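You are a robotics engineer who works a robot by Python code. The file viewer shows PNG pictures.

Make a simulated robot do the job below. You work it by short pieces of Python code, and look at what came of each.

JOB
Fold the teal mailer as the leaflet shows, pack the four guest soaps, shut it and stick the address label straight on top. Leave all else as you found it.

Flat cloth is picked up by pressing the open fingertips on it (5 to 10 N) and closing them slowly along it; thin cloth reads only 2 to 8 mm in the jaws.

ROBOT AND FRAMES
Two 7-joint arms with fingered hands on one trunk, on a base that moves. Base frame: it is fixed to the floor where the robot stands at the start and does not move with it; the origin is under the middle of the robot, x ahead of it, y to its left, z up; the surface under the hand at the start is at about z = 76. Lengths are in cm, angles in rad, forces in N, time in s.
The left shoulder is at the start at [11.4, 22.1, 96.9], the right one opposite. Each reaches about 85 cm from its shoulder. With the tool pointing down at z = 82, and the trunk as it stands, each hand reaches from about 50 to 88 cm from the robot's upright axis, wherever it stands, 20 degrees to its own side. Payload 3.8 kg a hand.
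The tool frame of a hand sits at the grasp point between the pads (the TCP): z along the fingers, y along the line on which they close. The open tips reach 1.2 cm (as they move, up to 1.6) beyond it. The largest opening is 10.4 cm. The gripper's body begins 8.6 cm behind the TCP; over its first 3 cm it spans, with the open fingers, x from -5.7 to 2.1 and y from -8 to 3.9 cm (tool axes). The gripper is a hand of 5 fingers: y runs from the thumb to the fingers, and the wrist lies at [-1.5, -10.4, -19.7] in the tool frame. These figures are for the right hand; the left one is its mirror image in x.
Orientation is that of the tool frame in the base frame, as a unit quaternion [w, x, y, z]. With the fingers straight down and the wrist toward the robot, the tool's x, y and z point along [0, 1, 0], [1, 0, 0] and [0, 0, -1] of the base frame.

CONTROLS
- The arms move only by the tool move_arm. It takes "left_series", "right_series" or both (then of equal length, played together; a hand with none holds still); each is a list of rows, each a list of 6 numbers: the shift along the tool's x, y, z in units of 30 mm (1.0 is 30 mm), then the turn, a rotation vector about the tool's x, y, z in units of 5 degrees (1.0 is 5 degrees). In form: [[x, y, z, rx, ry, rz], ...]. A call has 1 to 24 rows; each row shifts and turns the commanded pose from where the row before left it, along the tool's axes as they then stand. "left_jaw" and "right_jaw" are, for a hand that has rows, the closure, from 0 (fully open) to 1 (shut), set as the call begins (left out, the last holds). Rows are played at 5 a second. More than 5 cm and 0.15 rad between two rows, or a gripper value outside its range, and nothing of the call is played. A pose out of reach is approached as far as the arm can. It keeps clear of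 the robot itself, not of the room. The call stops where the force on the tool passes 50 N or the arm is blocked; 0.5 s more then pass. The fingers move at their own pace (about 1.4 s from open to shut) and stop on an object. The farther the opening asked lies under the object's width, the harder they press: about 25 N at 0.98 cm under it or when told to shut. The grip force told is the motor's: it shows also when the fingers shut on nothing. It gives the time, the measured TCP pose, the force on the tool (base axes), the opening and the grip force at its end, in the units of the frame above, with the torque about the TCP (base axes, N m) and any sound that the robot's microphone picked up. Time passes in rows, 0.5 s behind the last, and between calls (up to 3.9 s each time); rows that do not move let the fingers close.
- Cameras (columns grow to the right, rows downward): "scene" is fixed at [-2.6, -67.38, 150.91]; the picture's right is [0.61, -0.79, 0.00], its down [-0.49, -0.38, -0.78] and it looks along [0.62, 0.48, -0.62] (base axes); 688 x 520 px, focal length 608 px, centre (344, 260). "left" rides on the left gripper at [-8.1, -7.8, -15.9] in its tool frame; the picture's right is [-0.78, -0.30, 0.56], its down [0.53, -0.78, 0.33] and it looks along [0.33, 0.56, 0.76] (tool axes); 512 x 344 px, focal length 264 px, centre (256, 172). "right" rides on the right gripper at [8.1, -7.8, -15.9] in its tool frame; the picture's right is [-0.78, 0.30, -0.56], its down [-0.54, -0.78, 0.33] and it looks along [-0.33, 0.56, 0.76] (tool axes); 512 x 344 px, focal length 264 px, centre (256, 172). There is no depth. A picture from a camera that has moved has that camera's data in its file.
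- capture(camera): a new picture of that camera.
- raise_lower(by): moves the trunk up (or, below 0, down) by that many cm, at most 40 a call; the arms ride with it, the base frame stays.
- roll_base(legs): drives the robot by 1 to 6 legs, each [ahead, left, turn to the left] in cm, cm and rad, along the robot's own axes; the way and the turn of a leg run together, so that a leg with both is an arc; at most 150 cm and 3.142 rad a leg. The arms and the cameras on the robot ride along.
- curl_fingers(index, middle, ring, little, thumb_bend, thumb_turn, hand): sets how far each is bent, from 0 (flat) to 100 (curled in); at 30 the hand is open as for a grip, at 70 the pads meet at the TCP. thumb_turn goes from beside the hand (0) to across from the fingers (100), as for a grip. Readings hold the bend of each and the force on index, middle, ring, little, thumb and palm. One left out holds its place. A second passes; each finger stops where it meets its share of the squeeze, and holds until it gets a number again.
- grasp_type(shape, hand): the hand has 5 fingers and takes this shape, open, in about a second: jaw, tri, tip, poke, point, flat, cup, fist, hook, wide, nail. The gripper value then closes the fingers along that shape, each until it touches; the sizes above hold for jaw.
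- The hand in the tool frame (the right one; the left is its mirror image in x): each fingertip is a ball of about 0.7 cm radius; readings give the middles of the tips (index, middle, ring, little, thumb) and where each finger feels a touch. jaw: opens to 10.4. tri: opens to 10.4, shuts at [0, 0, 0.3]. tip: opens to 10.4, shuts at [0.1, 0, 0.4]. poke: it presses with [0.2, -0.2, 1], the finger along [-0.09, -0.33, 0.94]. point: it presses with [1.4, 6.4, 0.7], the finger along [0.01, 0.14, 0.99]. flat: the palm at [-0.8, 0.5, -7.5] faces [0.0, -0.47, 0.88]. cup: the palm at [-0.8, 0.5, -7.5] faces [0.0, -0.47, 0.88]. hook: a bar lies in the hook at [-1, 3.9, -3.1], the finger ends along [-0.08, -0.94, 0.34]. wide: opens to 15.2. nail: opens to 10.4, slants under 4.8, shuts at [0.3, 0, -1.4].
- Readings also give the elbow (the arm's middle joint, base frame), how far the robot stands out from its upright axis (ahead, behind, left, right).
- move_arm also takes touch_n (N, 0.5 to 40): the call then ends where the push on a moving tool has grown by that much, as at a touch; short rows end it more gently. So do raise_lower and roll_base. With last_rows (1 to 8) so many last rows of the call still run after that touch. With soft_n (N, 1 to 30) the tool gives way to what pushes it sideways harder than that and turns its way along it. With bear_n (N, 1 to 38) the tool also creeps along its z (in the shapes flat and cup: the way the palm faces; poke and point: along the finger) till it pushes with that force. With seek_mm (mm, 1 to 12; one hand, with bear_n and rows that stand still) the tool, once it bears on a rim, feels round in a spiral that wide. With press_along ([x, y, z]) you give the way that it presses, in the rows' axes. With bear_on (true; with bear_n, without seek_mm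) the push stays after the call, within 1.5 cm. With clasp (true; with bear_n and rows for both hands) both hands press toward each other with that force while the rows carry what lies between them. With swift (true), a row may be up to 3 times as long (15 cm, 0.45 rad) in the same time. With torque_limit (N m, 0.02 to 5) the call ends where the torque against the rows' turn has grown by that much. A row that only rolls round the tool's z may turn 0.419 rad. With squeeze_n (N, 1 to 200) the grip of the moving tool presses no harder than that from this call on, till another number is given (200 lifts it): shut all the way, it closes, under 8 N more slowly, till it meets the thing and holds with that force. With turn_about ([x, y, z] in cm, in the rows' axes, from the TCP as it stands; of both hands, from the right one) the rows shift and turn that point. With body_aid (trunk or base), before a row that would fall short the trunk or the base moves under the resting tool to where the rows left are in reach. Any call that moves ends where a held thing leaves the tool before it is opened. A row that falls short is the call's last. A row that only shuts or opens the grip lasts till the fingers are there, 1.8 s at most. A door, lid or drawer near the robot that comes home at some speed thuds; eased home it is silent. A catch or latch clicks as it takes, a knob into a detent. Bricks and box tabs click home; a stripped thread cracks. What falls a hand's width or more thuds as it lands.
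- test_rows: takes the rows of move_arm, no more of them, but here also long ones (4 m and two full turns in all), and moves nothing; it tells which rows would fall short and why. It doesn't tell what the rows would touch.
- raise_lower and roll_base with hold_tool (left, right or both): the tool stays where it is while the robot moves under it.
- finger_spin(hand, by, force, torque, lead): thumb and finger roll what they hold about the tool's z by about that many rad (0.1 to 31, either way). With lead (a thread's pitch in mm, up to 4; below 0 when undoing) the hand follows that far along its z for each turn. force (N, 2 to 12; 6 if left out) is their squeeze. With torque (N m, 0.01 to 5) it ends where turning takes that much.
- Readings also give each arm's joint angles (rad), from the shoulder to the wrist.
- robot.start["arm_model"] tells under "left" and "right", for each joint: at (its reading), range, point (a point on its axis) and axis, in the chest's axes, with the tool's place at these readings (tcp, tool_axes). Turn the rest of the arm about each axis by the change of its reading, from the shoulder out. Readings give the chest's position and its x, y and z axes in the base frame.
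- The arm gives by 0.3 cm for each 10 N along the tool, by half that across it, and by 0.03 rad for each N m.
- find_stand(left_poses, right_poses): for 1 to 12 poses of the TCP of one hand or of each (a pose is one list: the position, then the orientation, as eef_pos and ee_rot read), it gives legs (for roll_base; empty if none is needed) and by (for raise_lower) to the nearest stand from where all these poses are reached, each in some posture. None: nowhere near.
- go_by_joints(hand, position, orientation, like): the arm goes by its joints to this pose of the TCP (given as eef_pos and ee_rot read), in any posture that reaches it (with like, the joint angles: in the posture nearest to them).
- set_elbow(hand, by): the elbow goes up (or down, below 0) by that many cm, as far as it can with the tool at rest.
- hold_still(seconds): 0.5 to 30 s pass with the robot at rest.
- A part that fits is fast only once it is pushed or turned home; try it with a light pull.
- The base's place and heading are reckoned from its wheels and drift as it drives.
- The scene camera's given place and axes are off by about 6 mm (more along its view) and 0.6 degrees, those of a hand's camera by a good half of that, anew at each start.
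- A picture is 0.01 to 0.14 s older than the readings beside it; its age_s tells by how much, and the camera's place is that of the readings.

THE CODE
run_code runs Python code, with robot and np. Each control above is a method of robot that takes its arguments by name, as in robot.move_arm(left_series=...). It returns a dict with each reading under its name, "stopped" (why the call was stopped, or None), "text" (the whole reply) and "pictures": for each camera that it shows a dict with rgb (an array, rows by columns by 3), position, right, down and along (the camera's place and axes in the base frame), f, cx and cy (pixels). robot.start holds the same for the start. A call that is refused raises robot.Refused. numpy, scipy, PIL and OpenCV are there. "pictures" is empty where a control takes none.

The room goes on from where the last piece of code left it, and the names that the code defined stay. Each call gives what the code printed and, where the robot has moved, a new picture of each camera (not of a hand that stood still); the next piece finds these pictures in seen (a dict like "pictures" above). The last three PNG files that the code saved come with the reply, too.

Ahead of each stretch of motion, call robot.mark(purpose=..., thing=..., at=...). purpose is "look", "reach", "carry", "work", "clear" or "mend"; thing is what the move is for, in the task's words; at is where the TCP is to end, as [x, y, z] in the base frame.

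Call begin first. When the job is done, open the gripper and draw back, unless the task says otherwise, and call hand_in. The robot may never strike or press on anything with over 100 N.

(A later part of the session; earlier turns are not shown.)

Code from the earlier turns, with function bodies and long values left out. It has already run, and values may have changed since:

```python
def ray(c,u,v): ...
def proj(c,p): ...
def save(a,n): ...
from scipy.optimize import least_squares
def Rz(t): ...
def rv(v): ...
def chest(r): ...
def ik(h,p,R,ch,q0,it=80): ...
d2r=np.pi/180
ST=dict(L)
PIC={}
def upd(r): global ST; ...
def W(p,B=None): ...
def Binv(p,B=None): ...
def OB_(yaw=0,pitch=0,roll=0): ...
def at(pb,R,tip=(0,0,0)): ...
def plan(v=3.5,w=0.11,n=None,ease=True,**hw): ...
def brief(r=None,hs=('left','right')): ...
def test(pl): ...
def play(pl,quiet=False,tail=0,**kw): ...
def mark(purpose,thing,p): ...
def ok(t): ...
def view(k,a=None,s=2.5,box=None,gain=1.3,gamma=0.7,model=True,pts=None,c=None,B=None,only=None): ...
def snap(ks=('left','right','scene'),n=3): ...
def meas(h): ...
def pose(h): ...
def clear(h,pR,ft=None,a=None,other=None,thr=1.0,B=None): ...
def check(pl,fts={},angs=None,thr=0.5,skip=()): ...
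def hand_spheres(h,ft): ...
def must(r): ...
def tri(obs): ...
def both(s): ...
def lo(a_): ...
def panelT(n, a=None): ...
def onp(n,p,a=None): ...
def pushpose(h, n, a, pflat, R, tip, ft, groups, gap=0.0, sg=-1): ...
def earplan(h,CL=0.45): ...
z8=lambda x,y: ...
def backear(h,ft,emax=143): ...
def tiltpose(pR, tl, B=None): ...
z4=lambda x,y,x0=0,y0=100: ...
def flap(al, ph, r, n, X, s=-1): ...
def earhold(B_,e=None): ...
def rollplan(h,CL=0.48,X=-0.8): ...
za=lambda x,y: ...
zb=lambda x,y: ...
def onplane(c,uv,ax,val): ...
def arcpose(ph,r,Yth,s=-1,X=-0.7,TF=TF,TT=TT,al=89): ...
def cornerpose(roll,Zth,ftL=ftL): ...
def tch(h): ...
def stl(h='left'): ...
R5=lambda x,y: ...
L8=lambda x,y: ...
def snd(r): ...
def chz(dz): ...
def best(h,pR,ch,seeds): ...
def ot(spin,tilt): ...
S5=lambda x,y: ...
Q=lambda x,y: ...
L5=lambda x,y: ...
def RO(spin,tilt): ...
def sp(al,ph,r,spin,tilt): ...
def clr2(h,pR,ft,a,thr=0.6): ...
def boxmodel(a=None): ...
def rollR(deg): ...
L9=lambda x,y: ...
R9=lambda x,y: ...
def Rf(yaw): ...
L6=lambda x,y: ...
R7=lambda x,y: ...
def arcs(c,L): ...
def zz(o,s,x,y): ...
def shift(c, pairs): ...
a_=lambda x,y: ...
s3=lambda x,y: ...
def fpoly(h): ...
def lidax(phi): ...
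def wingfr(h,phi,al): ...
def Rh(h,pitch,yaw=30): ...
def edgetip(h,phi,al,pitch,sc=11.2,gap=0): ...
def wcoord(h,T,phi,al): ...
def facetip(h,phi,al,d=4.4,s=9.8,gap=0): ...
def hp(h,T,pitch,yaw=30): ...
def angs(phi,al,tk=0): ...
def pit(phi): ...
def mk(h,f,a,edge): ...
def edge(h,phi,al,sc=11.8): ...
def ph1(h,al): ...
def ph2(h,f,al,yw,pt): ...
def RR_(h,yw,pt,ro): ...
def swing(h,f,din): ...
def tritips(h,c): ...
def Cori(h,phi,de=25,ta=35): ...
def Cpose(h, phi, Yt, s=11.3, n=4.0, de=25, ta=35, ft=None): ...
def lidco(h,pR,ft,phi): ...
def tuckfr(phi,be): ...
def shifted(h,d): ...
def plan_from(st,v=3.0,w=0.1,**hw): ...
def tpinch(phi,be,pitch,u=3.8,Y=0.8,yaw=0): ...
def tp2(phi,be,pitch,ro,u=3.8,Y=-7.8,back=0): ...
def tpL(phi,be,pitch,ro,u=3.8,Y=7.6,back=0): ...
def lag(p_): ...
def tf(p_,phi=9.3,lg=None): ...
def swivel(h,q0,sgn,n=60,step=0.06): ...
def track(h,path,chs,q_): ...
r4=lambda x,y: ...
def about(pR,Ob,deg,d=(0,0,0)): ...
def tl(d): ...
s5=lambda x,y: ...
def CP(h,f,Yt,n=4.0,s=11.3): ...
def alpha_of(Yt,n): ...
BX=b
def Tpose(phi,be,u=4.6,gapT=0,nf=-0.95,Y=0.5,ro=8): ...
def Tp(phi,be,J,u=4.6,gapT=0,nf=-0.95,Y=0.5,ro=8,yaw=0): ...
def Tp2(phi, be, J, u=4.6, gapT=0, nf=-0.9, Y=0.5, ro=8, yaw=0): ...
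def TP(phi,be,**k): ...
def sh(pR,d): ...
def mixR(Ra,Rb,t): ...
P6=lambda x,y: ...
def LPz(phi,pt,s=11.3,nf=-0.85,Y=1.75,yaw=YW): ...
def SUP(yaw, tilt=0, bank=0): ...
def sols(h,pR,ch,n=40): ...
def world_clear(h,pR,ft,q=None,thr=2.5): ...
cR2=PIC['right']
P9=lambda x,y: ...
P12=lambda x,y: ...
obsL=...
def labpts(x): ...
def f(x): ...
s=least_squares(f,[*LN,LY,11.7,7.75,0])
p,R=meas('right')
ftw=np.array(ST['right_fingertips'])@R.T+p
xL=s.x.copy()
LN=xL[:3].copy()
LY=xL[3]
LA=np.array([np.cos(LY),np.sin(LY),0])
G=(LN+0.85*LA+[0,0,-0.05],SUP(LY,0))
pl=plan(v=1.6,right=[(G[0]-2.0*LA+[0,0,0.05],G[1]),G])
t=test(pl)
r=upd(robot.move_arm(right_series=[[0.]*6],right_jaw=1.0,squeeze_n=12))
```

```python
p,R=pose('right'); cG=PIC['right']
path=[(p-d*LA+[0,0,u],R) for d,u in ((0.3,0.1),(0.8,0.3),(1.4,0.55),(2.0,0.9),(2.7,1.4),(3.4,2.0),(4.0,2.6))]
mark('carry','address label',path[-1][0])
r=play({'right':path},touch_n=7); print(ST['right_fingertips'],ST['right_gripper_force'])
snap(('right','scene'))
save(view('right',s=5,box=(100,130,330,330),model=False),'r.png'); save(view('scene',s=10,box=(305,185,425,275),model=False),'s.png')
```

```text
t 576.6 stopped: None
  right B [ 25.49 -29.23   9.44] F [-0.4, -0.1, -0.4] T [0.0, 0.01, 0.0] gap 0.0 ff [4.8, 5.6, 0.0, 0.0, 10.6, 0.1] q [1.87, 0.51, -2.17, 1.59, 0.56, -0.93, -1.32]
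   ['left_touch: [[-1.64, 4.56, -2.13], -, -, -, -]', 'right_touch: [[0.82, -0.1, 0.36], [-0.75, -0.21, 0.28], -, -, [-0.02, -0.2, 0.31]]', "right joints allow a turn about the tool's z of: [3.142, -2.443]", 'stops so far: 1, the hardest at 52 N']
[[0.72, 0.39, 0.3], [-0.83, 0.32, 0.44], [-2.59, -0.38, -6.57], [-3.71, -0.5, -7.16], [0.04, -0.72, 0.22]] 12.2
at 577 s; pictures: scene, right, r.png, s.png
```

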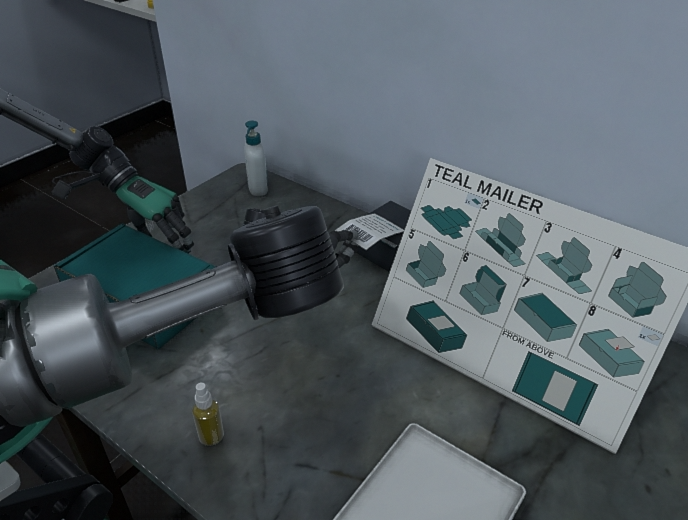

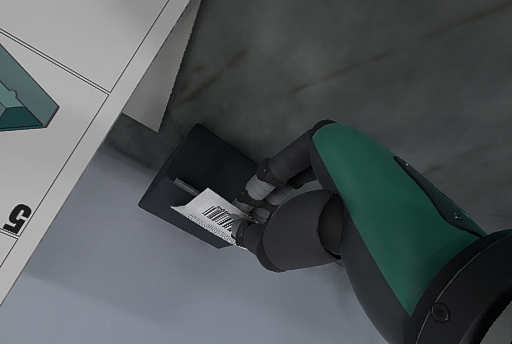

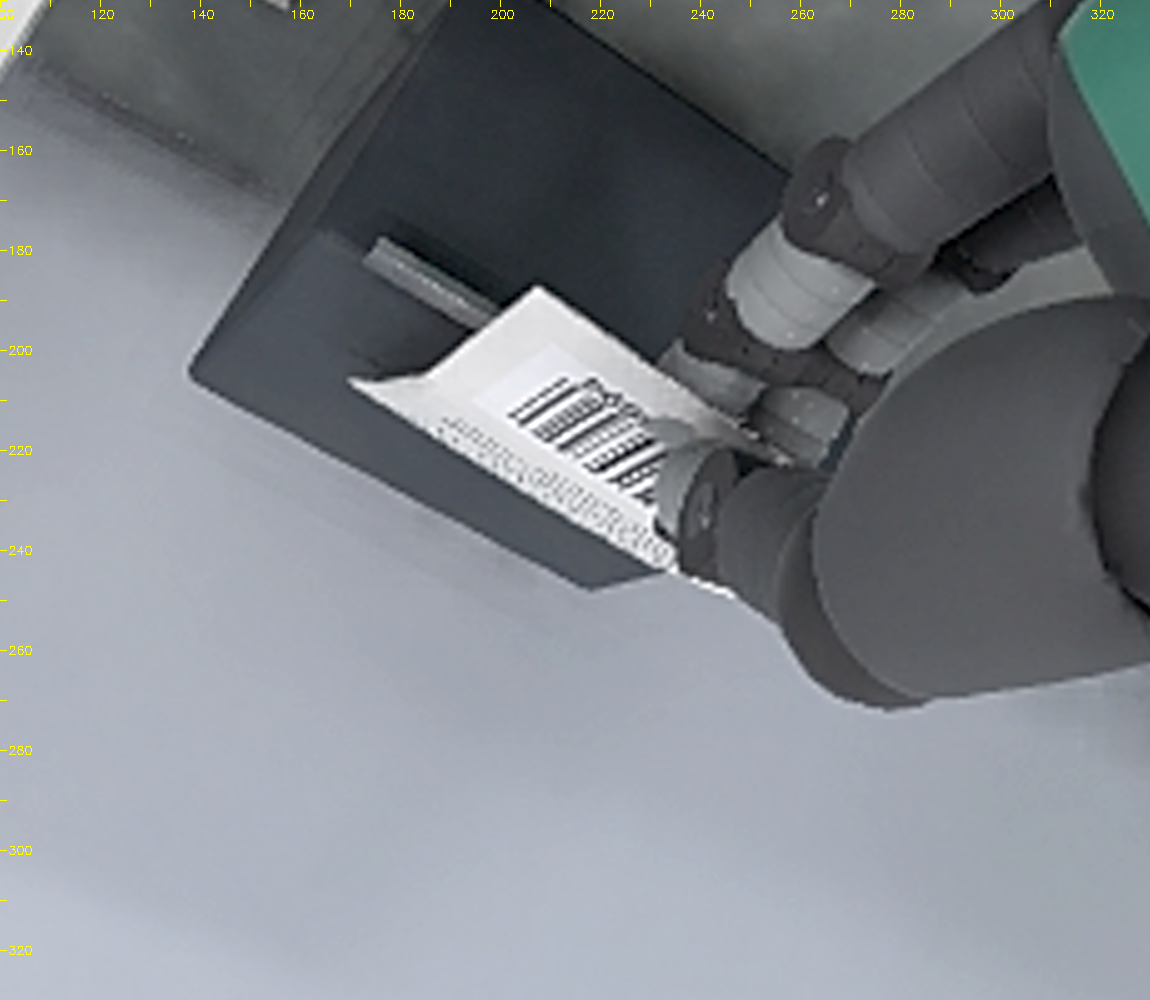

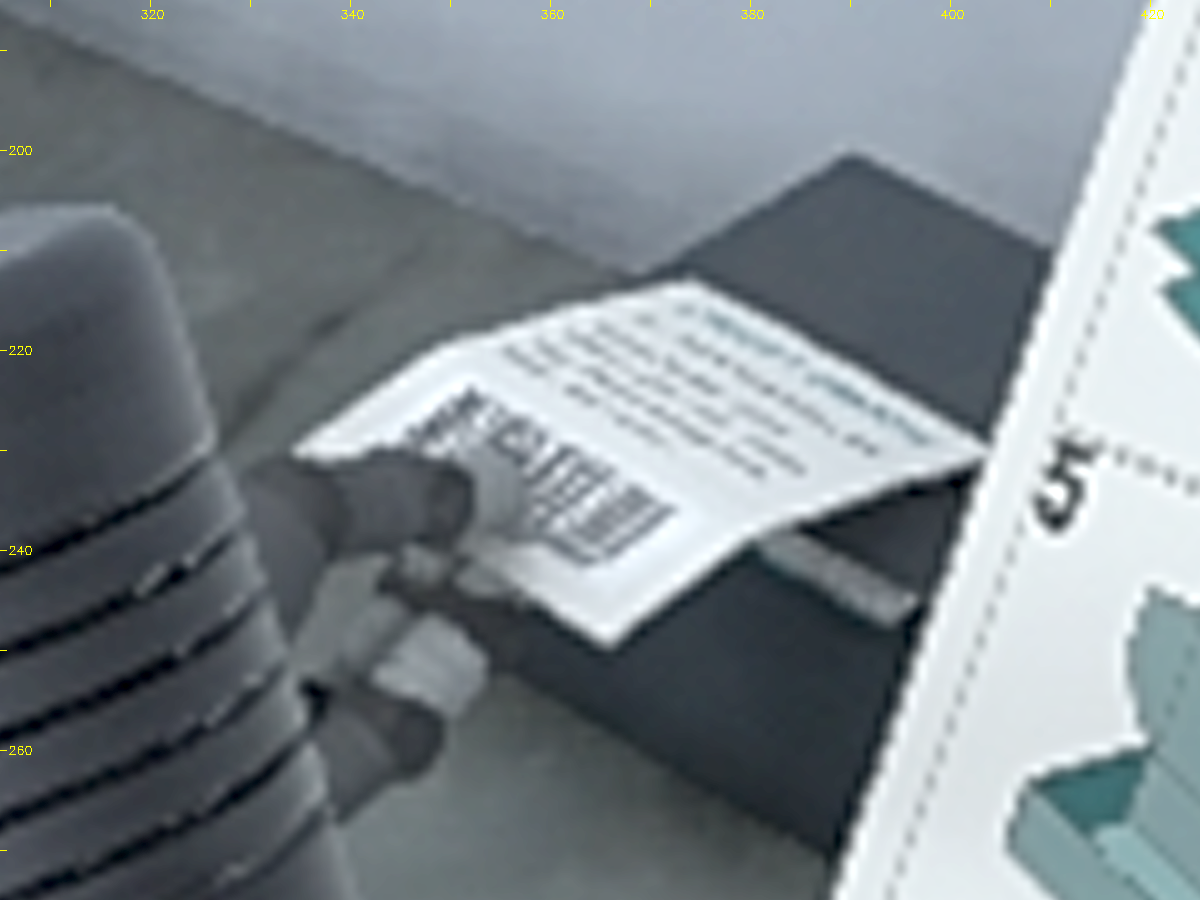

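```python
LL,LW=11.84,7.85
def labtool(x):
    # label in the tool frame: x=(dx,dy,dz of near-edge middle, yaw, pitch1, h1, h2, bank); rows: near,h1,h2,far ; cols: left,right
    R0=rv([0,x[3],0])@rv([0,0,x[7]]); P=np.array(x[:3],float); out=[]; a=x[4]
    for k in range(4):
        out.append([P+R0@[-LW/2,0,0],P+R0@[LW/2,0,0]])
        if k<3:
            P=P+R0@np.array([0,np.sin(a),np.cos(a)])*LL/3
            if k<2: a+=x[5+k]
    return np.array(out)
def fitlab(obs,x0,pR=None,w=0.3):
    p,R=pR or meas('right')
    def f(x):
        P=labtool(x)@R.T+p; r=[]
        for c,(k,j),uv in obs:
            if isinstance(k,tuple):
                A,B_=P[k]-c['position'],P[j]-c['position']; nn=np.cross(A,B_); r.append(ray(c,*uv)@nn/np.linalg.norm(nn)*c['f'])
            else: r+=list(proj(c,P[k,j])-np.array(uv))
        return np.r_[r,(x-x0)*w*np.array([1,3,1,1,1,1,1,3])]
    s=least_squares(f,x0); print('lab',s.x[:3].round(2),np.degrees(s.x[3:]).round(1),'res',f(s.x)[:-8].round(1)); return s.x
S10=lambda x,y:(305+x/10,185+y/10); R5=lambda x,y:(100+x/5,130+y/5)
cs,cr=PIC['scene'],PIC['right']
obs=[(cs,(0,0),S10(292,450)),(cs,(0,1),S10(610,650)),(cs,(1,0),S10(445,345)),(cs,(1,1),S10(752,540)),(cs,(3,0),S10(690,278)),(cs,(3,1),S10(992,452)),
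     (cr,(0,1),R5(537,286)),(cr,(1,1),R5(425,375)),(cr,(3,1),R5(347,380))]
xl=fitlab(obs,np.array([0,-0.15,-0.85,0,0,0.3,0.1,0]))
p,R=meas('right'); print((labtool(xl)@R.T+p).round(2).tolist())
```

```text
lab [-0.25 -0.11 -0.57] [-0.3 -4.8 -1.6 42.5  2.6] res [ 0.  -0.2 -0.2 -0.4 -0.4  0.2  0.4 -0.3 -0.3 -0.1  0.4  0.4  0.2 -0.1 -0.2 -0.2  0.   0.2]
[[[69.53, -11.57, 86.02], [68.58, -19.35, 85.64]], [[73.43, -12.06, 86.35], [72.48, -19.84, 85.96]], [[77.32, -12.55, 86.78], [76.37, -20.34, 86.4]], [[80.5, -12.83, 84.46], [79.55, -20.61, 84.07]]]
at 577 s; pictures: none, as the robot has not moved
```

```python
def onplane(c,uv,P0,n):
    d=ray(c,*uv); return c['position']+d*((P0-c['position'])@n/(d@n))
im=view('scene',s=16,box=(330,205,410,255),model=False,gain=1.1); save(im,'s.png')
im=view('right',s=14,box=(162,178,255,256),model=False,gain=1.1); save(im,'r.png')
for nm,xx,pts in (('scene left',-LW/2,[(292,450),(445,345),(570,305),(690,278)]),('scene right',LW/2,[(610,650),(752,540),(868,490),(992,452)])):
    print(nm,[((onplane(cs,S10(*uv),p+R@[xx,0,0],R[:,0])-p)@R).round(2).tolist() for uv in pts])
print([((onplane(cr,R5(*uv),p+R@[LW/2,0,0],R[:,0])-p)@R).round(2).tolist() for uv in [(537,286),(425,375),(347,380)]])
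print([((tri([(cs,S10(*a)),(cr,R5(*b))])-p)@R).round(2).tolist() for a,b in (((610,650),(537,286)),((752,540),(425,375)),((992,452),(347,380)))])
```

```text
scene left [[-3.93, -0.5, -0.85], [-3.92, -0.86, 3.19], [-3.93, -0.1, 6.64], [-3.93, 0.93, 10.12]]
scene right [[3.93, -0.1, -0.79], [3.92, -0.56, 2.95], [3.93, -0.0, 6.19], [3.93, 0.99, 9.84]]
[[3.92, -0.45, -1.53], [3.92, -0.8, 2.02], [3.93, 0.76, 8.09]]
[[3.7, 0.1, -0.55], [3.69, -0.31, 3.23], [3.53, 1.55, 10.41]]
at 577 s; pictures: s.png, r.png
```

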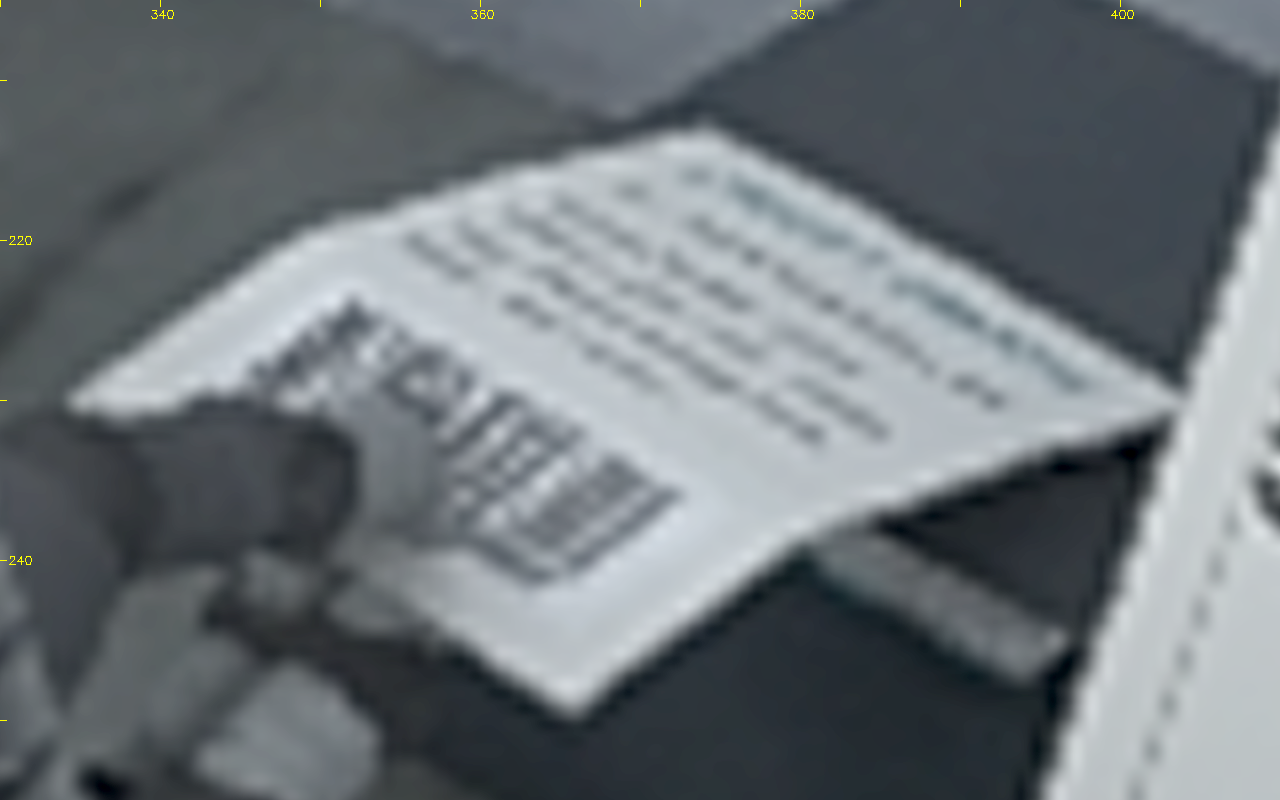

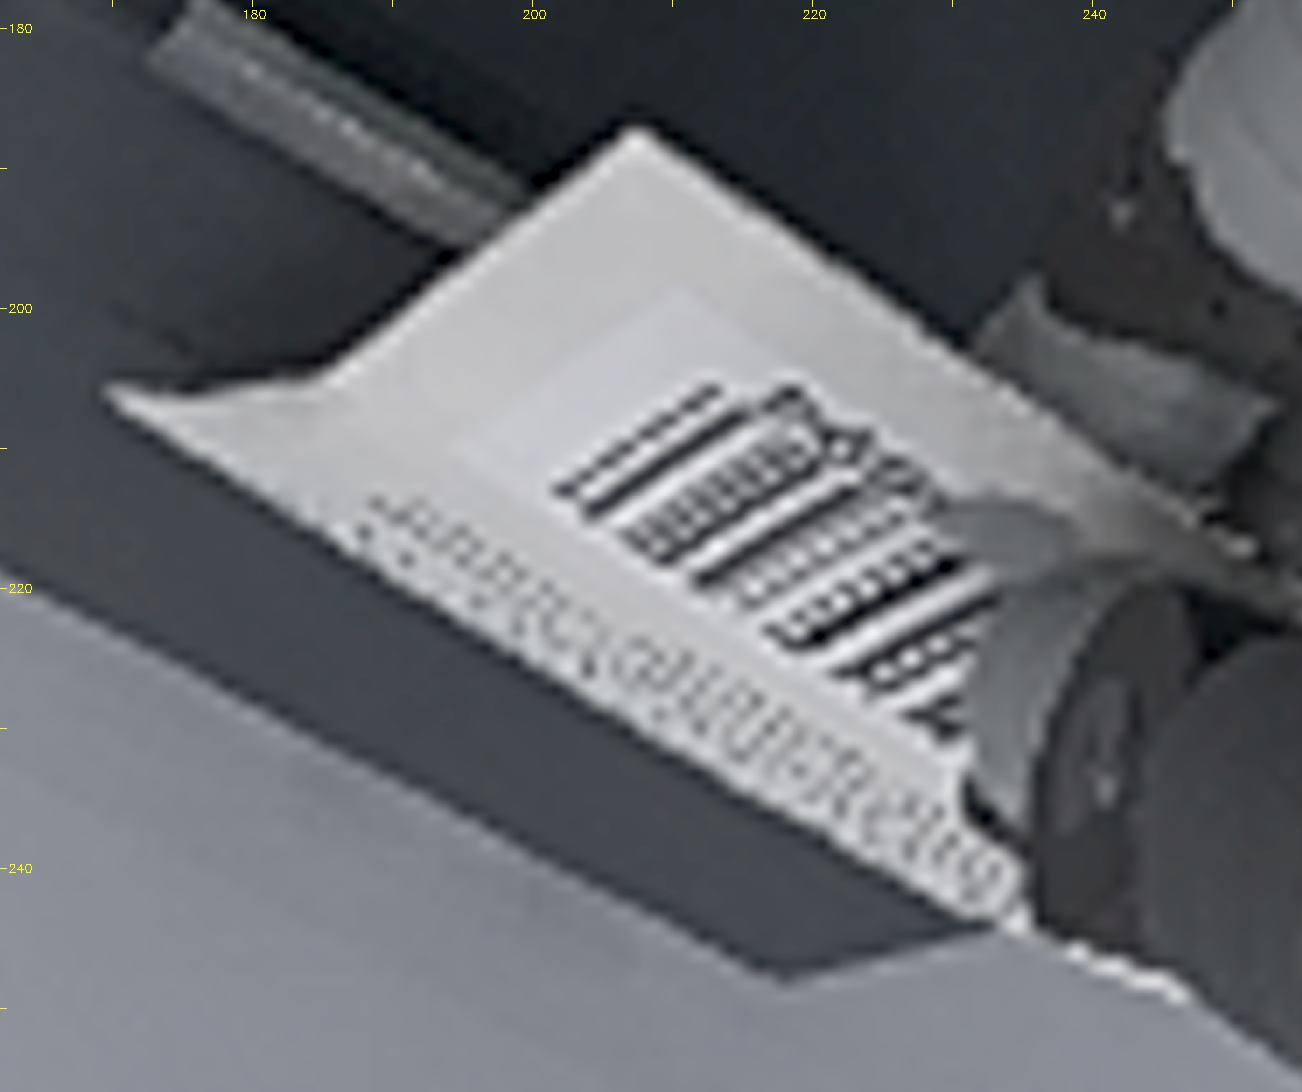

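```python
LL=11.5
xl=np.array([-0.25,-0.11,-0.6,-0.3*d2r,-6*d2r,16.5*d2r,4.5*d2r,2.5*d2r])
def RLab(tau,x=None,dth=0):
    x=xl if x is None else x
    return SUP(BX['th']+dth,tau)@(rv([0,x[3],0])@rv([0,0,x[7]])).T
ftS=np.array(ST['right_fingertips'])
TGT=np.array([0.1+LL/2,-1.85,7.45])
HV=at(TGT+[0,0,1.4],RLab(17),labtool(xl)[3].mean(0)); print('hover',Binv(HV[0]),Binv(labtool(xl).reshape(-1,3)@HV[1].T+HV[0]).round(1).tolist())
print(clear('right',HV,ftS,None,None,2.5), clear('right',sh(HV,(0,0,-1.4)),ftS,None,None,2.5))
JP=0.62; ftP=tritips('left',JP)
def LPress(X,Z,yaw=-90,Y=-1.85): return at((X,Y,Z),OB_(yaw,0,0),(0,0,1.15))
LH=LPress(4.0,14.0)
pr=pose('right'); plf=pose('left')
wr=[(pr[0]+[-4,0.6,3.0],pr[1]),(np.array([56,-12,92.0]),mixR(pr[1],HV[1],0.4)),(np.array([43,-4,92.0]),mixR(pr[1],HV[1],0.85)),sh(HV,(-0.5,-4.5,1.2)),HV]
wl=[sh(plf,(1.0,0,0.6)),sh(plf,(1.2,0,7.0)),(W((8.0,0.5,15.5)),mixR(plf[1],LH[1],0.6)),LH]
pR_=plan(v=2.4,w=0.1,right=wr)['right']; pL_=plan(v=2.0,w=0.1,left=wl)['left']; print(len(pR_),len(pL_))
pl={'right':pR_,'left':pL_+[pL_[-1]]*(len(pR_)-len(pL_))}
check(pl,{'right':ftS,'left':ftP},None,1.5); t=test(pl)
tr_=track('right',pl['right'],chest(ST),ST['right_joint angles'])
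for i,(pR,x) in enumerate(zip(pl['right'],tr_)):
    Lp=labtool(xl); Lp=np.array([Lp[k,0]*f+Lp[k,1]*(1-f) for k in range(4) for f in (0,.25,.5,.75,1)])@pR[1].T+pR[0]
    P2,r2,_=hand_spheres('left',ftP); P2=P2@pl['left'][i][1].T+pl['left'][i][0]
    print(i,pR[0].round(1),'lab zmin %.1f'%Lp[:,2].min(),'to left %.1f'%(np.linalg.norm(Lp[:,None]-P2[None],axis=2)-r2).min(),world_clear('right',pR,ftS,x[0],4),round(x[2],2))
for X in (4,0.1,-3.8):
    q,e,m,pts=ik('left',*LPress(X,7.2),chest(ST),ST['left_joint angles']); print(X,q.round(2),round(e,2),round(m,2))
```

```text
hover [-4.02 -2.11 13.11] [[-4.6, 2.1, 13.4], [-4.6, -5.8, 13.4], [-0.8, 2.1, 12.7], [-0.8, -5.8, 12.7], [2.6, 2.1, 10.9], [2.6, -5.8, 10.9], [5.8, 2.1, 8.8], [5.8, -5.8, 8.8]]
{} {'f1-F': 1.7, 'f0-F': 1.8, 'f1-lid': 2.0, 'f1-tuck': 2.0, 'f0-lid': 2.1, 'f0-tuck': 2.1}
21 10
check right {}
check left {'f0-B': (0.8, 0), 'f0-lid': (0.8, 0), 'th-B': (1.0, 0), 'th-lid': (1.0, 0), 'f0t-B': (1.1, 0), 'f0t-lid': (1.2, 1)}
test 21 rows: every row is in reach
left fingertips at the last pose, as now bent (base frame): [[45.7, 5.7, 90.9], [47.5, 5.9, 90.9], [48.8, 10.9, 96.8], [49.9, 11.1, 97.5], [46.1, 14.5, 91.0]]
right fingertips at the last pose, as now bent (base frame): [[38.5, 8.5, 89.2], [38.5, 10.1, 89.2], [31.9, 11.5, 91.8], [31.4, 12.6, 92.0], [38.7, 9.4, 90.2]]
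0 [ 68.7 -15.7  86.5] lab zmin 85.1 to left 26.7 {} 0.88
1 [ 66.9 -15.4  87.9] lab zmin 86.5 to left 25.4 {} 0.78
2 [ 65.  -15.1  89. ] lab zmin 87.6 to left 24.1 {} 0.69
3 [ 63.  -14.5  90. ] lab zmin 88.3 to left 22.8 {} 0.61
4 [ 60.9 -13.9  90.9] lab zmin 89.0 to left 21.3 {} 0.52
5 [ 58.8 -13.1  91.6] lab zmin 89.4 to left 19.3 {} 0.45
6 [ 56.7 -12.3  92. ] lab zmin 89.5 to left 17.1 {} 0.38
7 [ 54.7 -11.4  92. ] lab zmin 89.3 to left 14.9 {} 0.33
8 [ 52.5 -10.4  92. ] lab zmin 89.1 to left 12.6 {} 0.27
9 [50.4 -9.3 92. ] lab zmin 89.0 to left 10.6 {} 0.22
10 [48.3 -8.2 92. ] lab zmin 88.8 to left 9.3 {} 0.18
11 [46.3 -6.9 92. ] lab zmin 88.6 to left 8.2 {} 0.15
12 [44.5 -5.5 92. ] lab zmin 88.4 to left 6.8 {} 0.13
13 [43. -4. 92.] lab zmin 88.2 to left 5.4 {} 0.13
14 [41.6 -2.3 91.9] lab zmin 88.0 to left 3.8 {} 0.14
15 [40.1 -0.4 91.6] lab zmin 87.6 to left 3.0 {} 0.16
16 [38.9  1.7 91.2] lab zmin 87.1 to left 1.6 {} 0.2
17 [38.2  3.9 90.8] lab zmin 86.6 to left 2.1 {} 0.25
18 [38.2  6.  90.3] lab zmin 86.1 to left 2.5 {} 0.32
19 [38.2  8.2 89.7] lab zmin 85.5 to left 2.9 {} 0.39
20 [38.4  9.3 89.4] lab zmin 85.1 to left 3.3 {} 0.35
4 [-0.82  2.44  0.64  1.87 -0.5   0.56  1.93] 0.0 0.13
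0.1 [-0.72  2.41  0.56  2.03 -0.53  0.47  1.98] 0.0 0.16
-3.8 [-0.62  2.41  0.47  2.18 -0.53  0.38  2.  ] 0.0 0.16
at 577 s; pictures: scene
```

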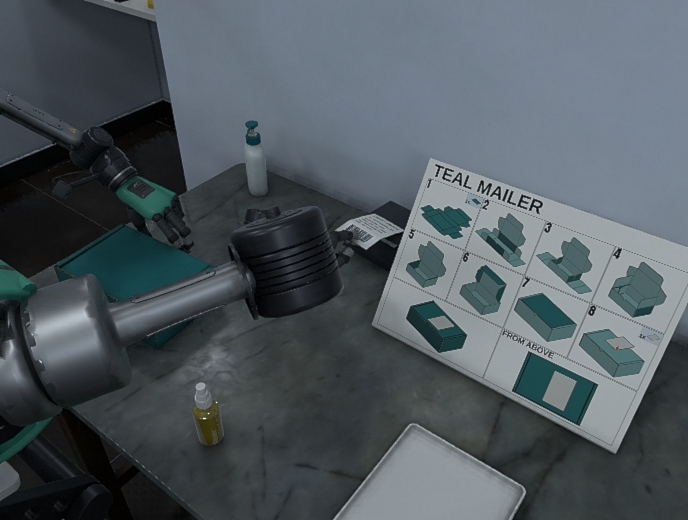

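```python
LH=LPress(4.0,15.5)
wl=[sh(plf,(1.0,0,0.6)),sh(plf,(1.2,0,7.0)),(W((8.0,0.5,16.0)),mixR(plf[1],LH[1],0.6)),LH]
pL_=plan(v=1.6,w=0.1,left=wl)['left']
pl={'right':pR_,'left':pL_+[pL_[-1]]*(len(pR_)-len(pL_))}
check(pl,{'right':ftS,'left':ftP},None,1.0); t=test(pl)
if ok(t):
    mark('carry','address label',HV[0])
    r=play(pl,left_jaw=JP); print(ST['right_fingertips'],ST['right_elbow'])
    snap()
    def labview(k,x=None,**kw):
        x=xl if x is None else x
        p,R=meas('right'); return view(k,pts=Binv(labtool(x).reshape(-1,3)@R.T+p),only=('lid','F','B','sL','sR'),**kw)
    save(labview('scene',s=4,box=(0,150,260,380)),'s.png'); save(labview('left'),'l.png'); save(labview('right'),'r.png')
```

```text
check right {}
check left {'f0-B': (0.6, 0), 'f0-lid': (0.6, 0), 'th-B': (0.8, 0), 'th-lid': (0.8, 0), 'f0t-B': (0.9, 0)}
test 21 rows: every row is in reach
left fingertips at the last pose, as now bent (base frame): [[45.7, 5.7, 92.4], [47.5, 5.8, 92.4], [48.8, 10.9, 98.3], [49.9, 11.1, 99.0], [46.1, 14.5, 92.5]]
right fingertips at the last pose, as now bent (base frame): [[38.5, 8.5, 89.2], [38.5, 10.1, 89.2], [31.9, 11.5, 91.8], [31.4, 12.6, 92.0], [38.7, 9.4, 90.2]]
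t 581.3 stopped: None
  right B [-3.94 -2.13 13.22] F [0.9, -0.5, -0.5] T [0.02, 0.0, -0.01] gap 0.0 ff [4.3, 5.5, 0.0, 0.0, 9.8, 0.0] q [1.96, -0.04, -1.85, 2.07, 1.08, -1.56, -1.05]
  left B [ 3.96 -1.92 16.54] F [0.2, -0.9, -0.9] T [-0.03, 0.03, 0.05] gap 3.86 ff [0.1, 0.0, 0.1, 0.0, 0.1, 0.1] q [-0.59, 2.43, 0.63, 1.9, -0.42, 0.71, 1.99]
   ['right_touch: [[0.81, -0.11, 0.36], [-0.88, -0.24, 0.44], -, -, [-0.13, -0.22, 0.27]]', "left joints allow a turn about the tool's z of: [1.047, -0.524]", "right joints allow a turn about the tool's z of: [4.363, -1.047]", 'stops so far: 1, the hardest at 52 N']
[[0.78, 0.38, 0.37], [-0.83, 0.21, 0.43], [-2.59, -0.38, -6.57], [-3.71, -0.5, -7.16], [-0.12, -0.76, 0.32]] [34.62, -17.92, 116.33]
at 581 s; pictures: scene, right, left, s.png, l.png, r.png
```

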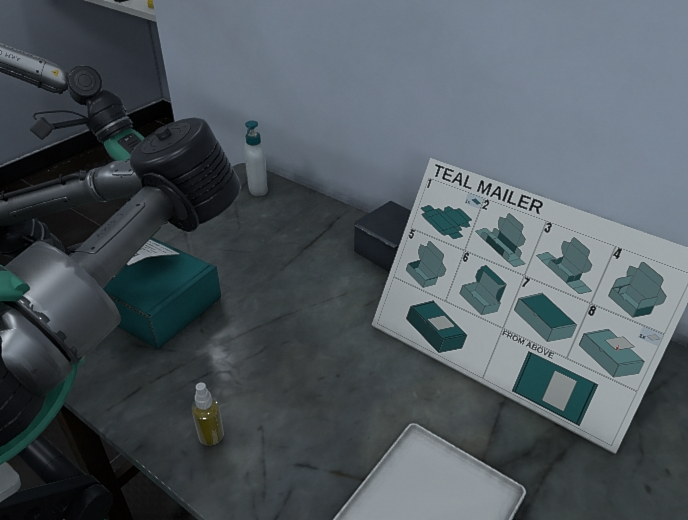

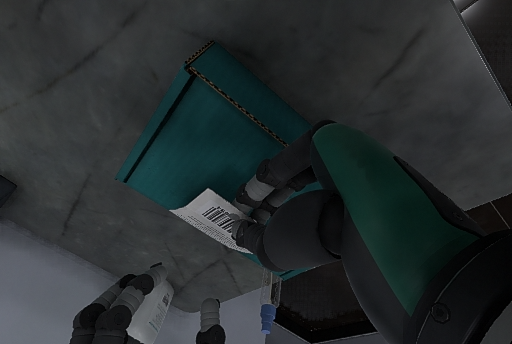

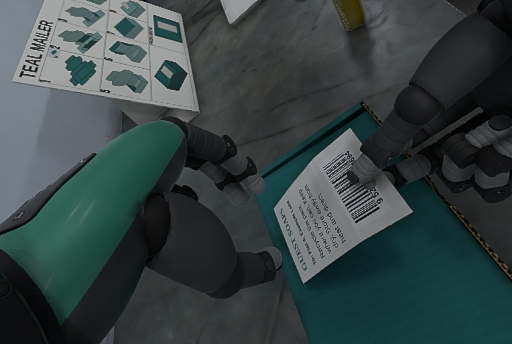

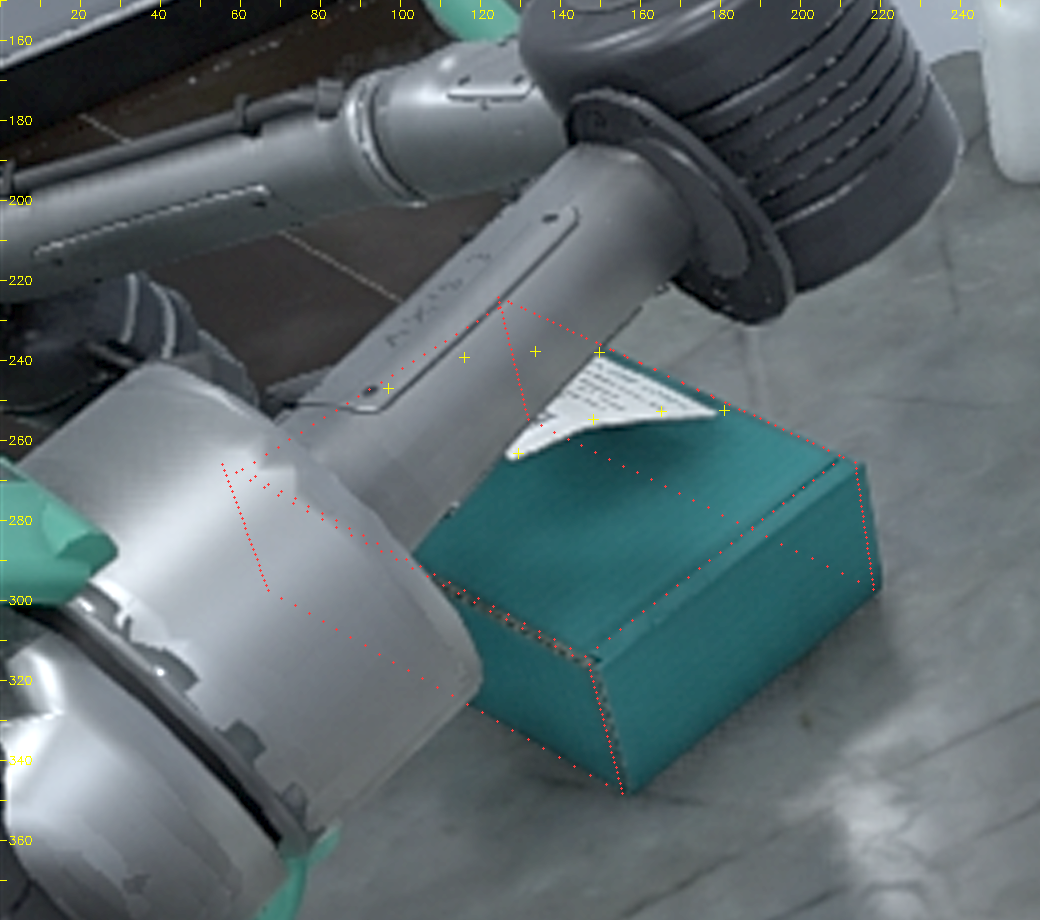

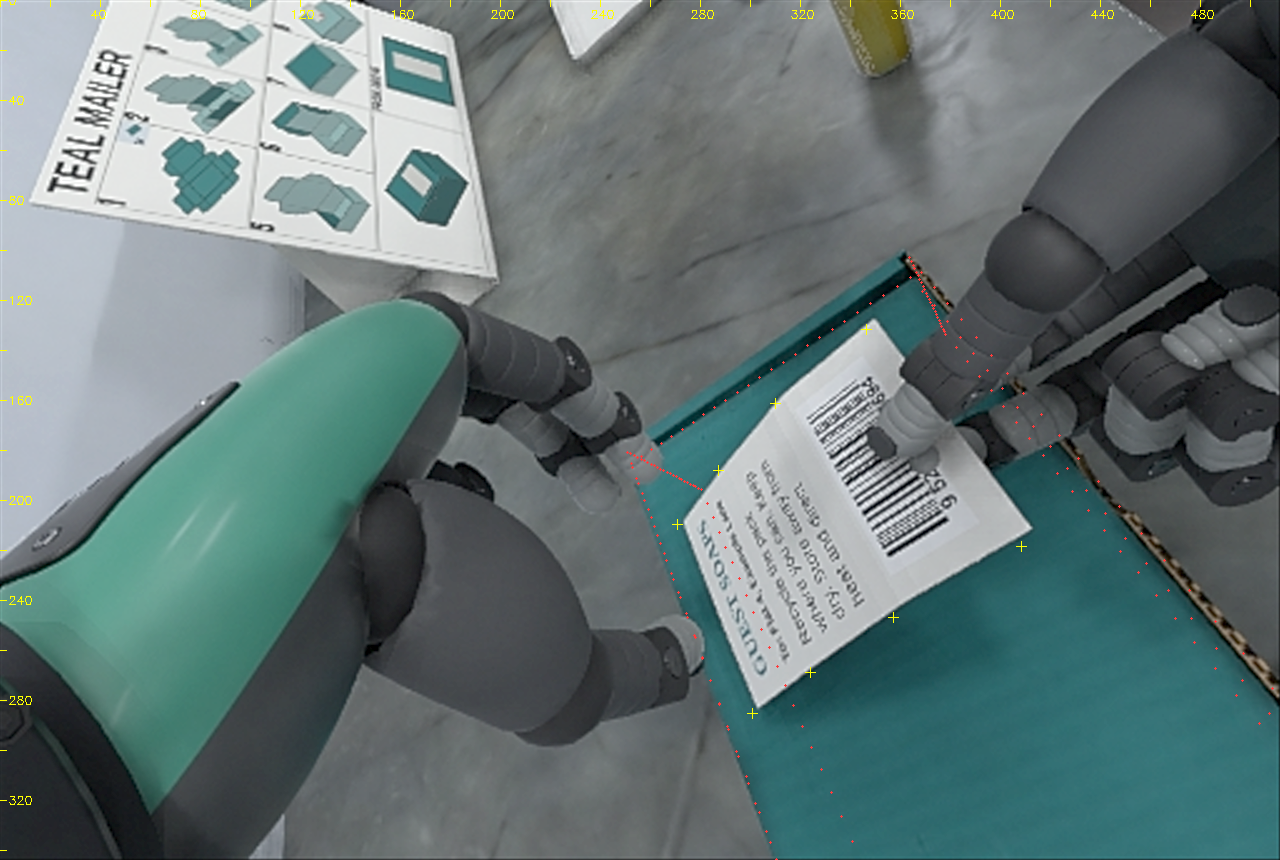

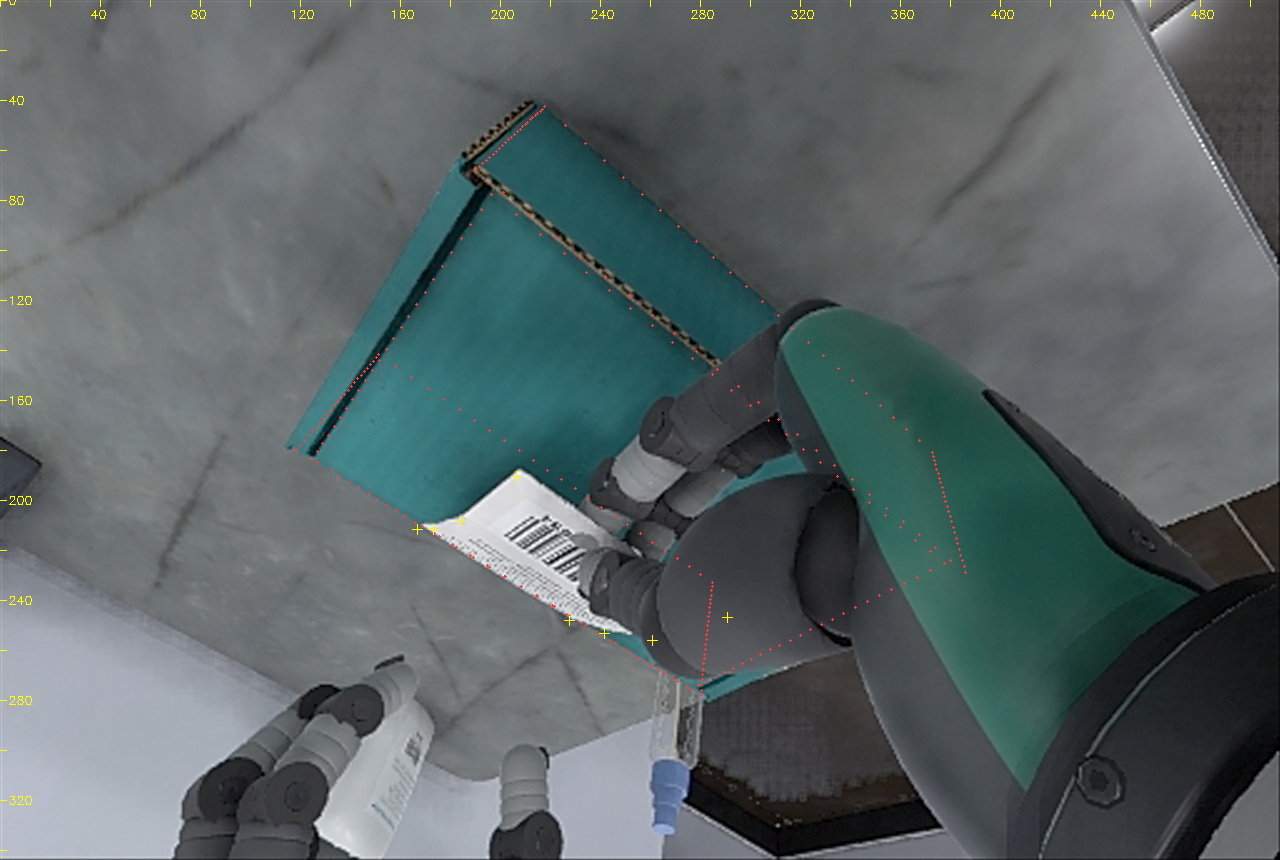

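```python
save(view('left',s=5,box=(250,90,512,344),model=False,gain=1.2),'l.png'); save(view('right',s=5,box=(100,30,330,290),model=False),'r.png'); save(view('scene',s=10,box=(100,225,230,355),model=False),'s.png')
```

```text
at 581 s; pictures: l.png, r.png, s.png
```

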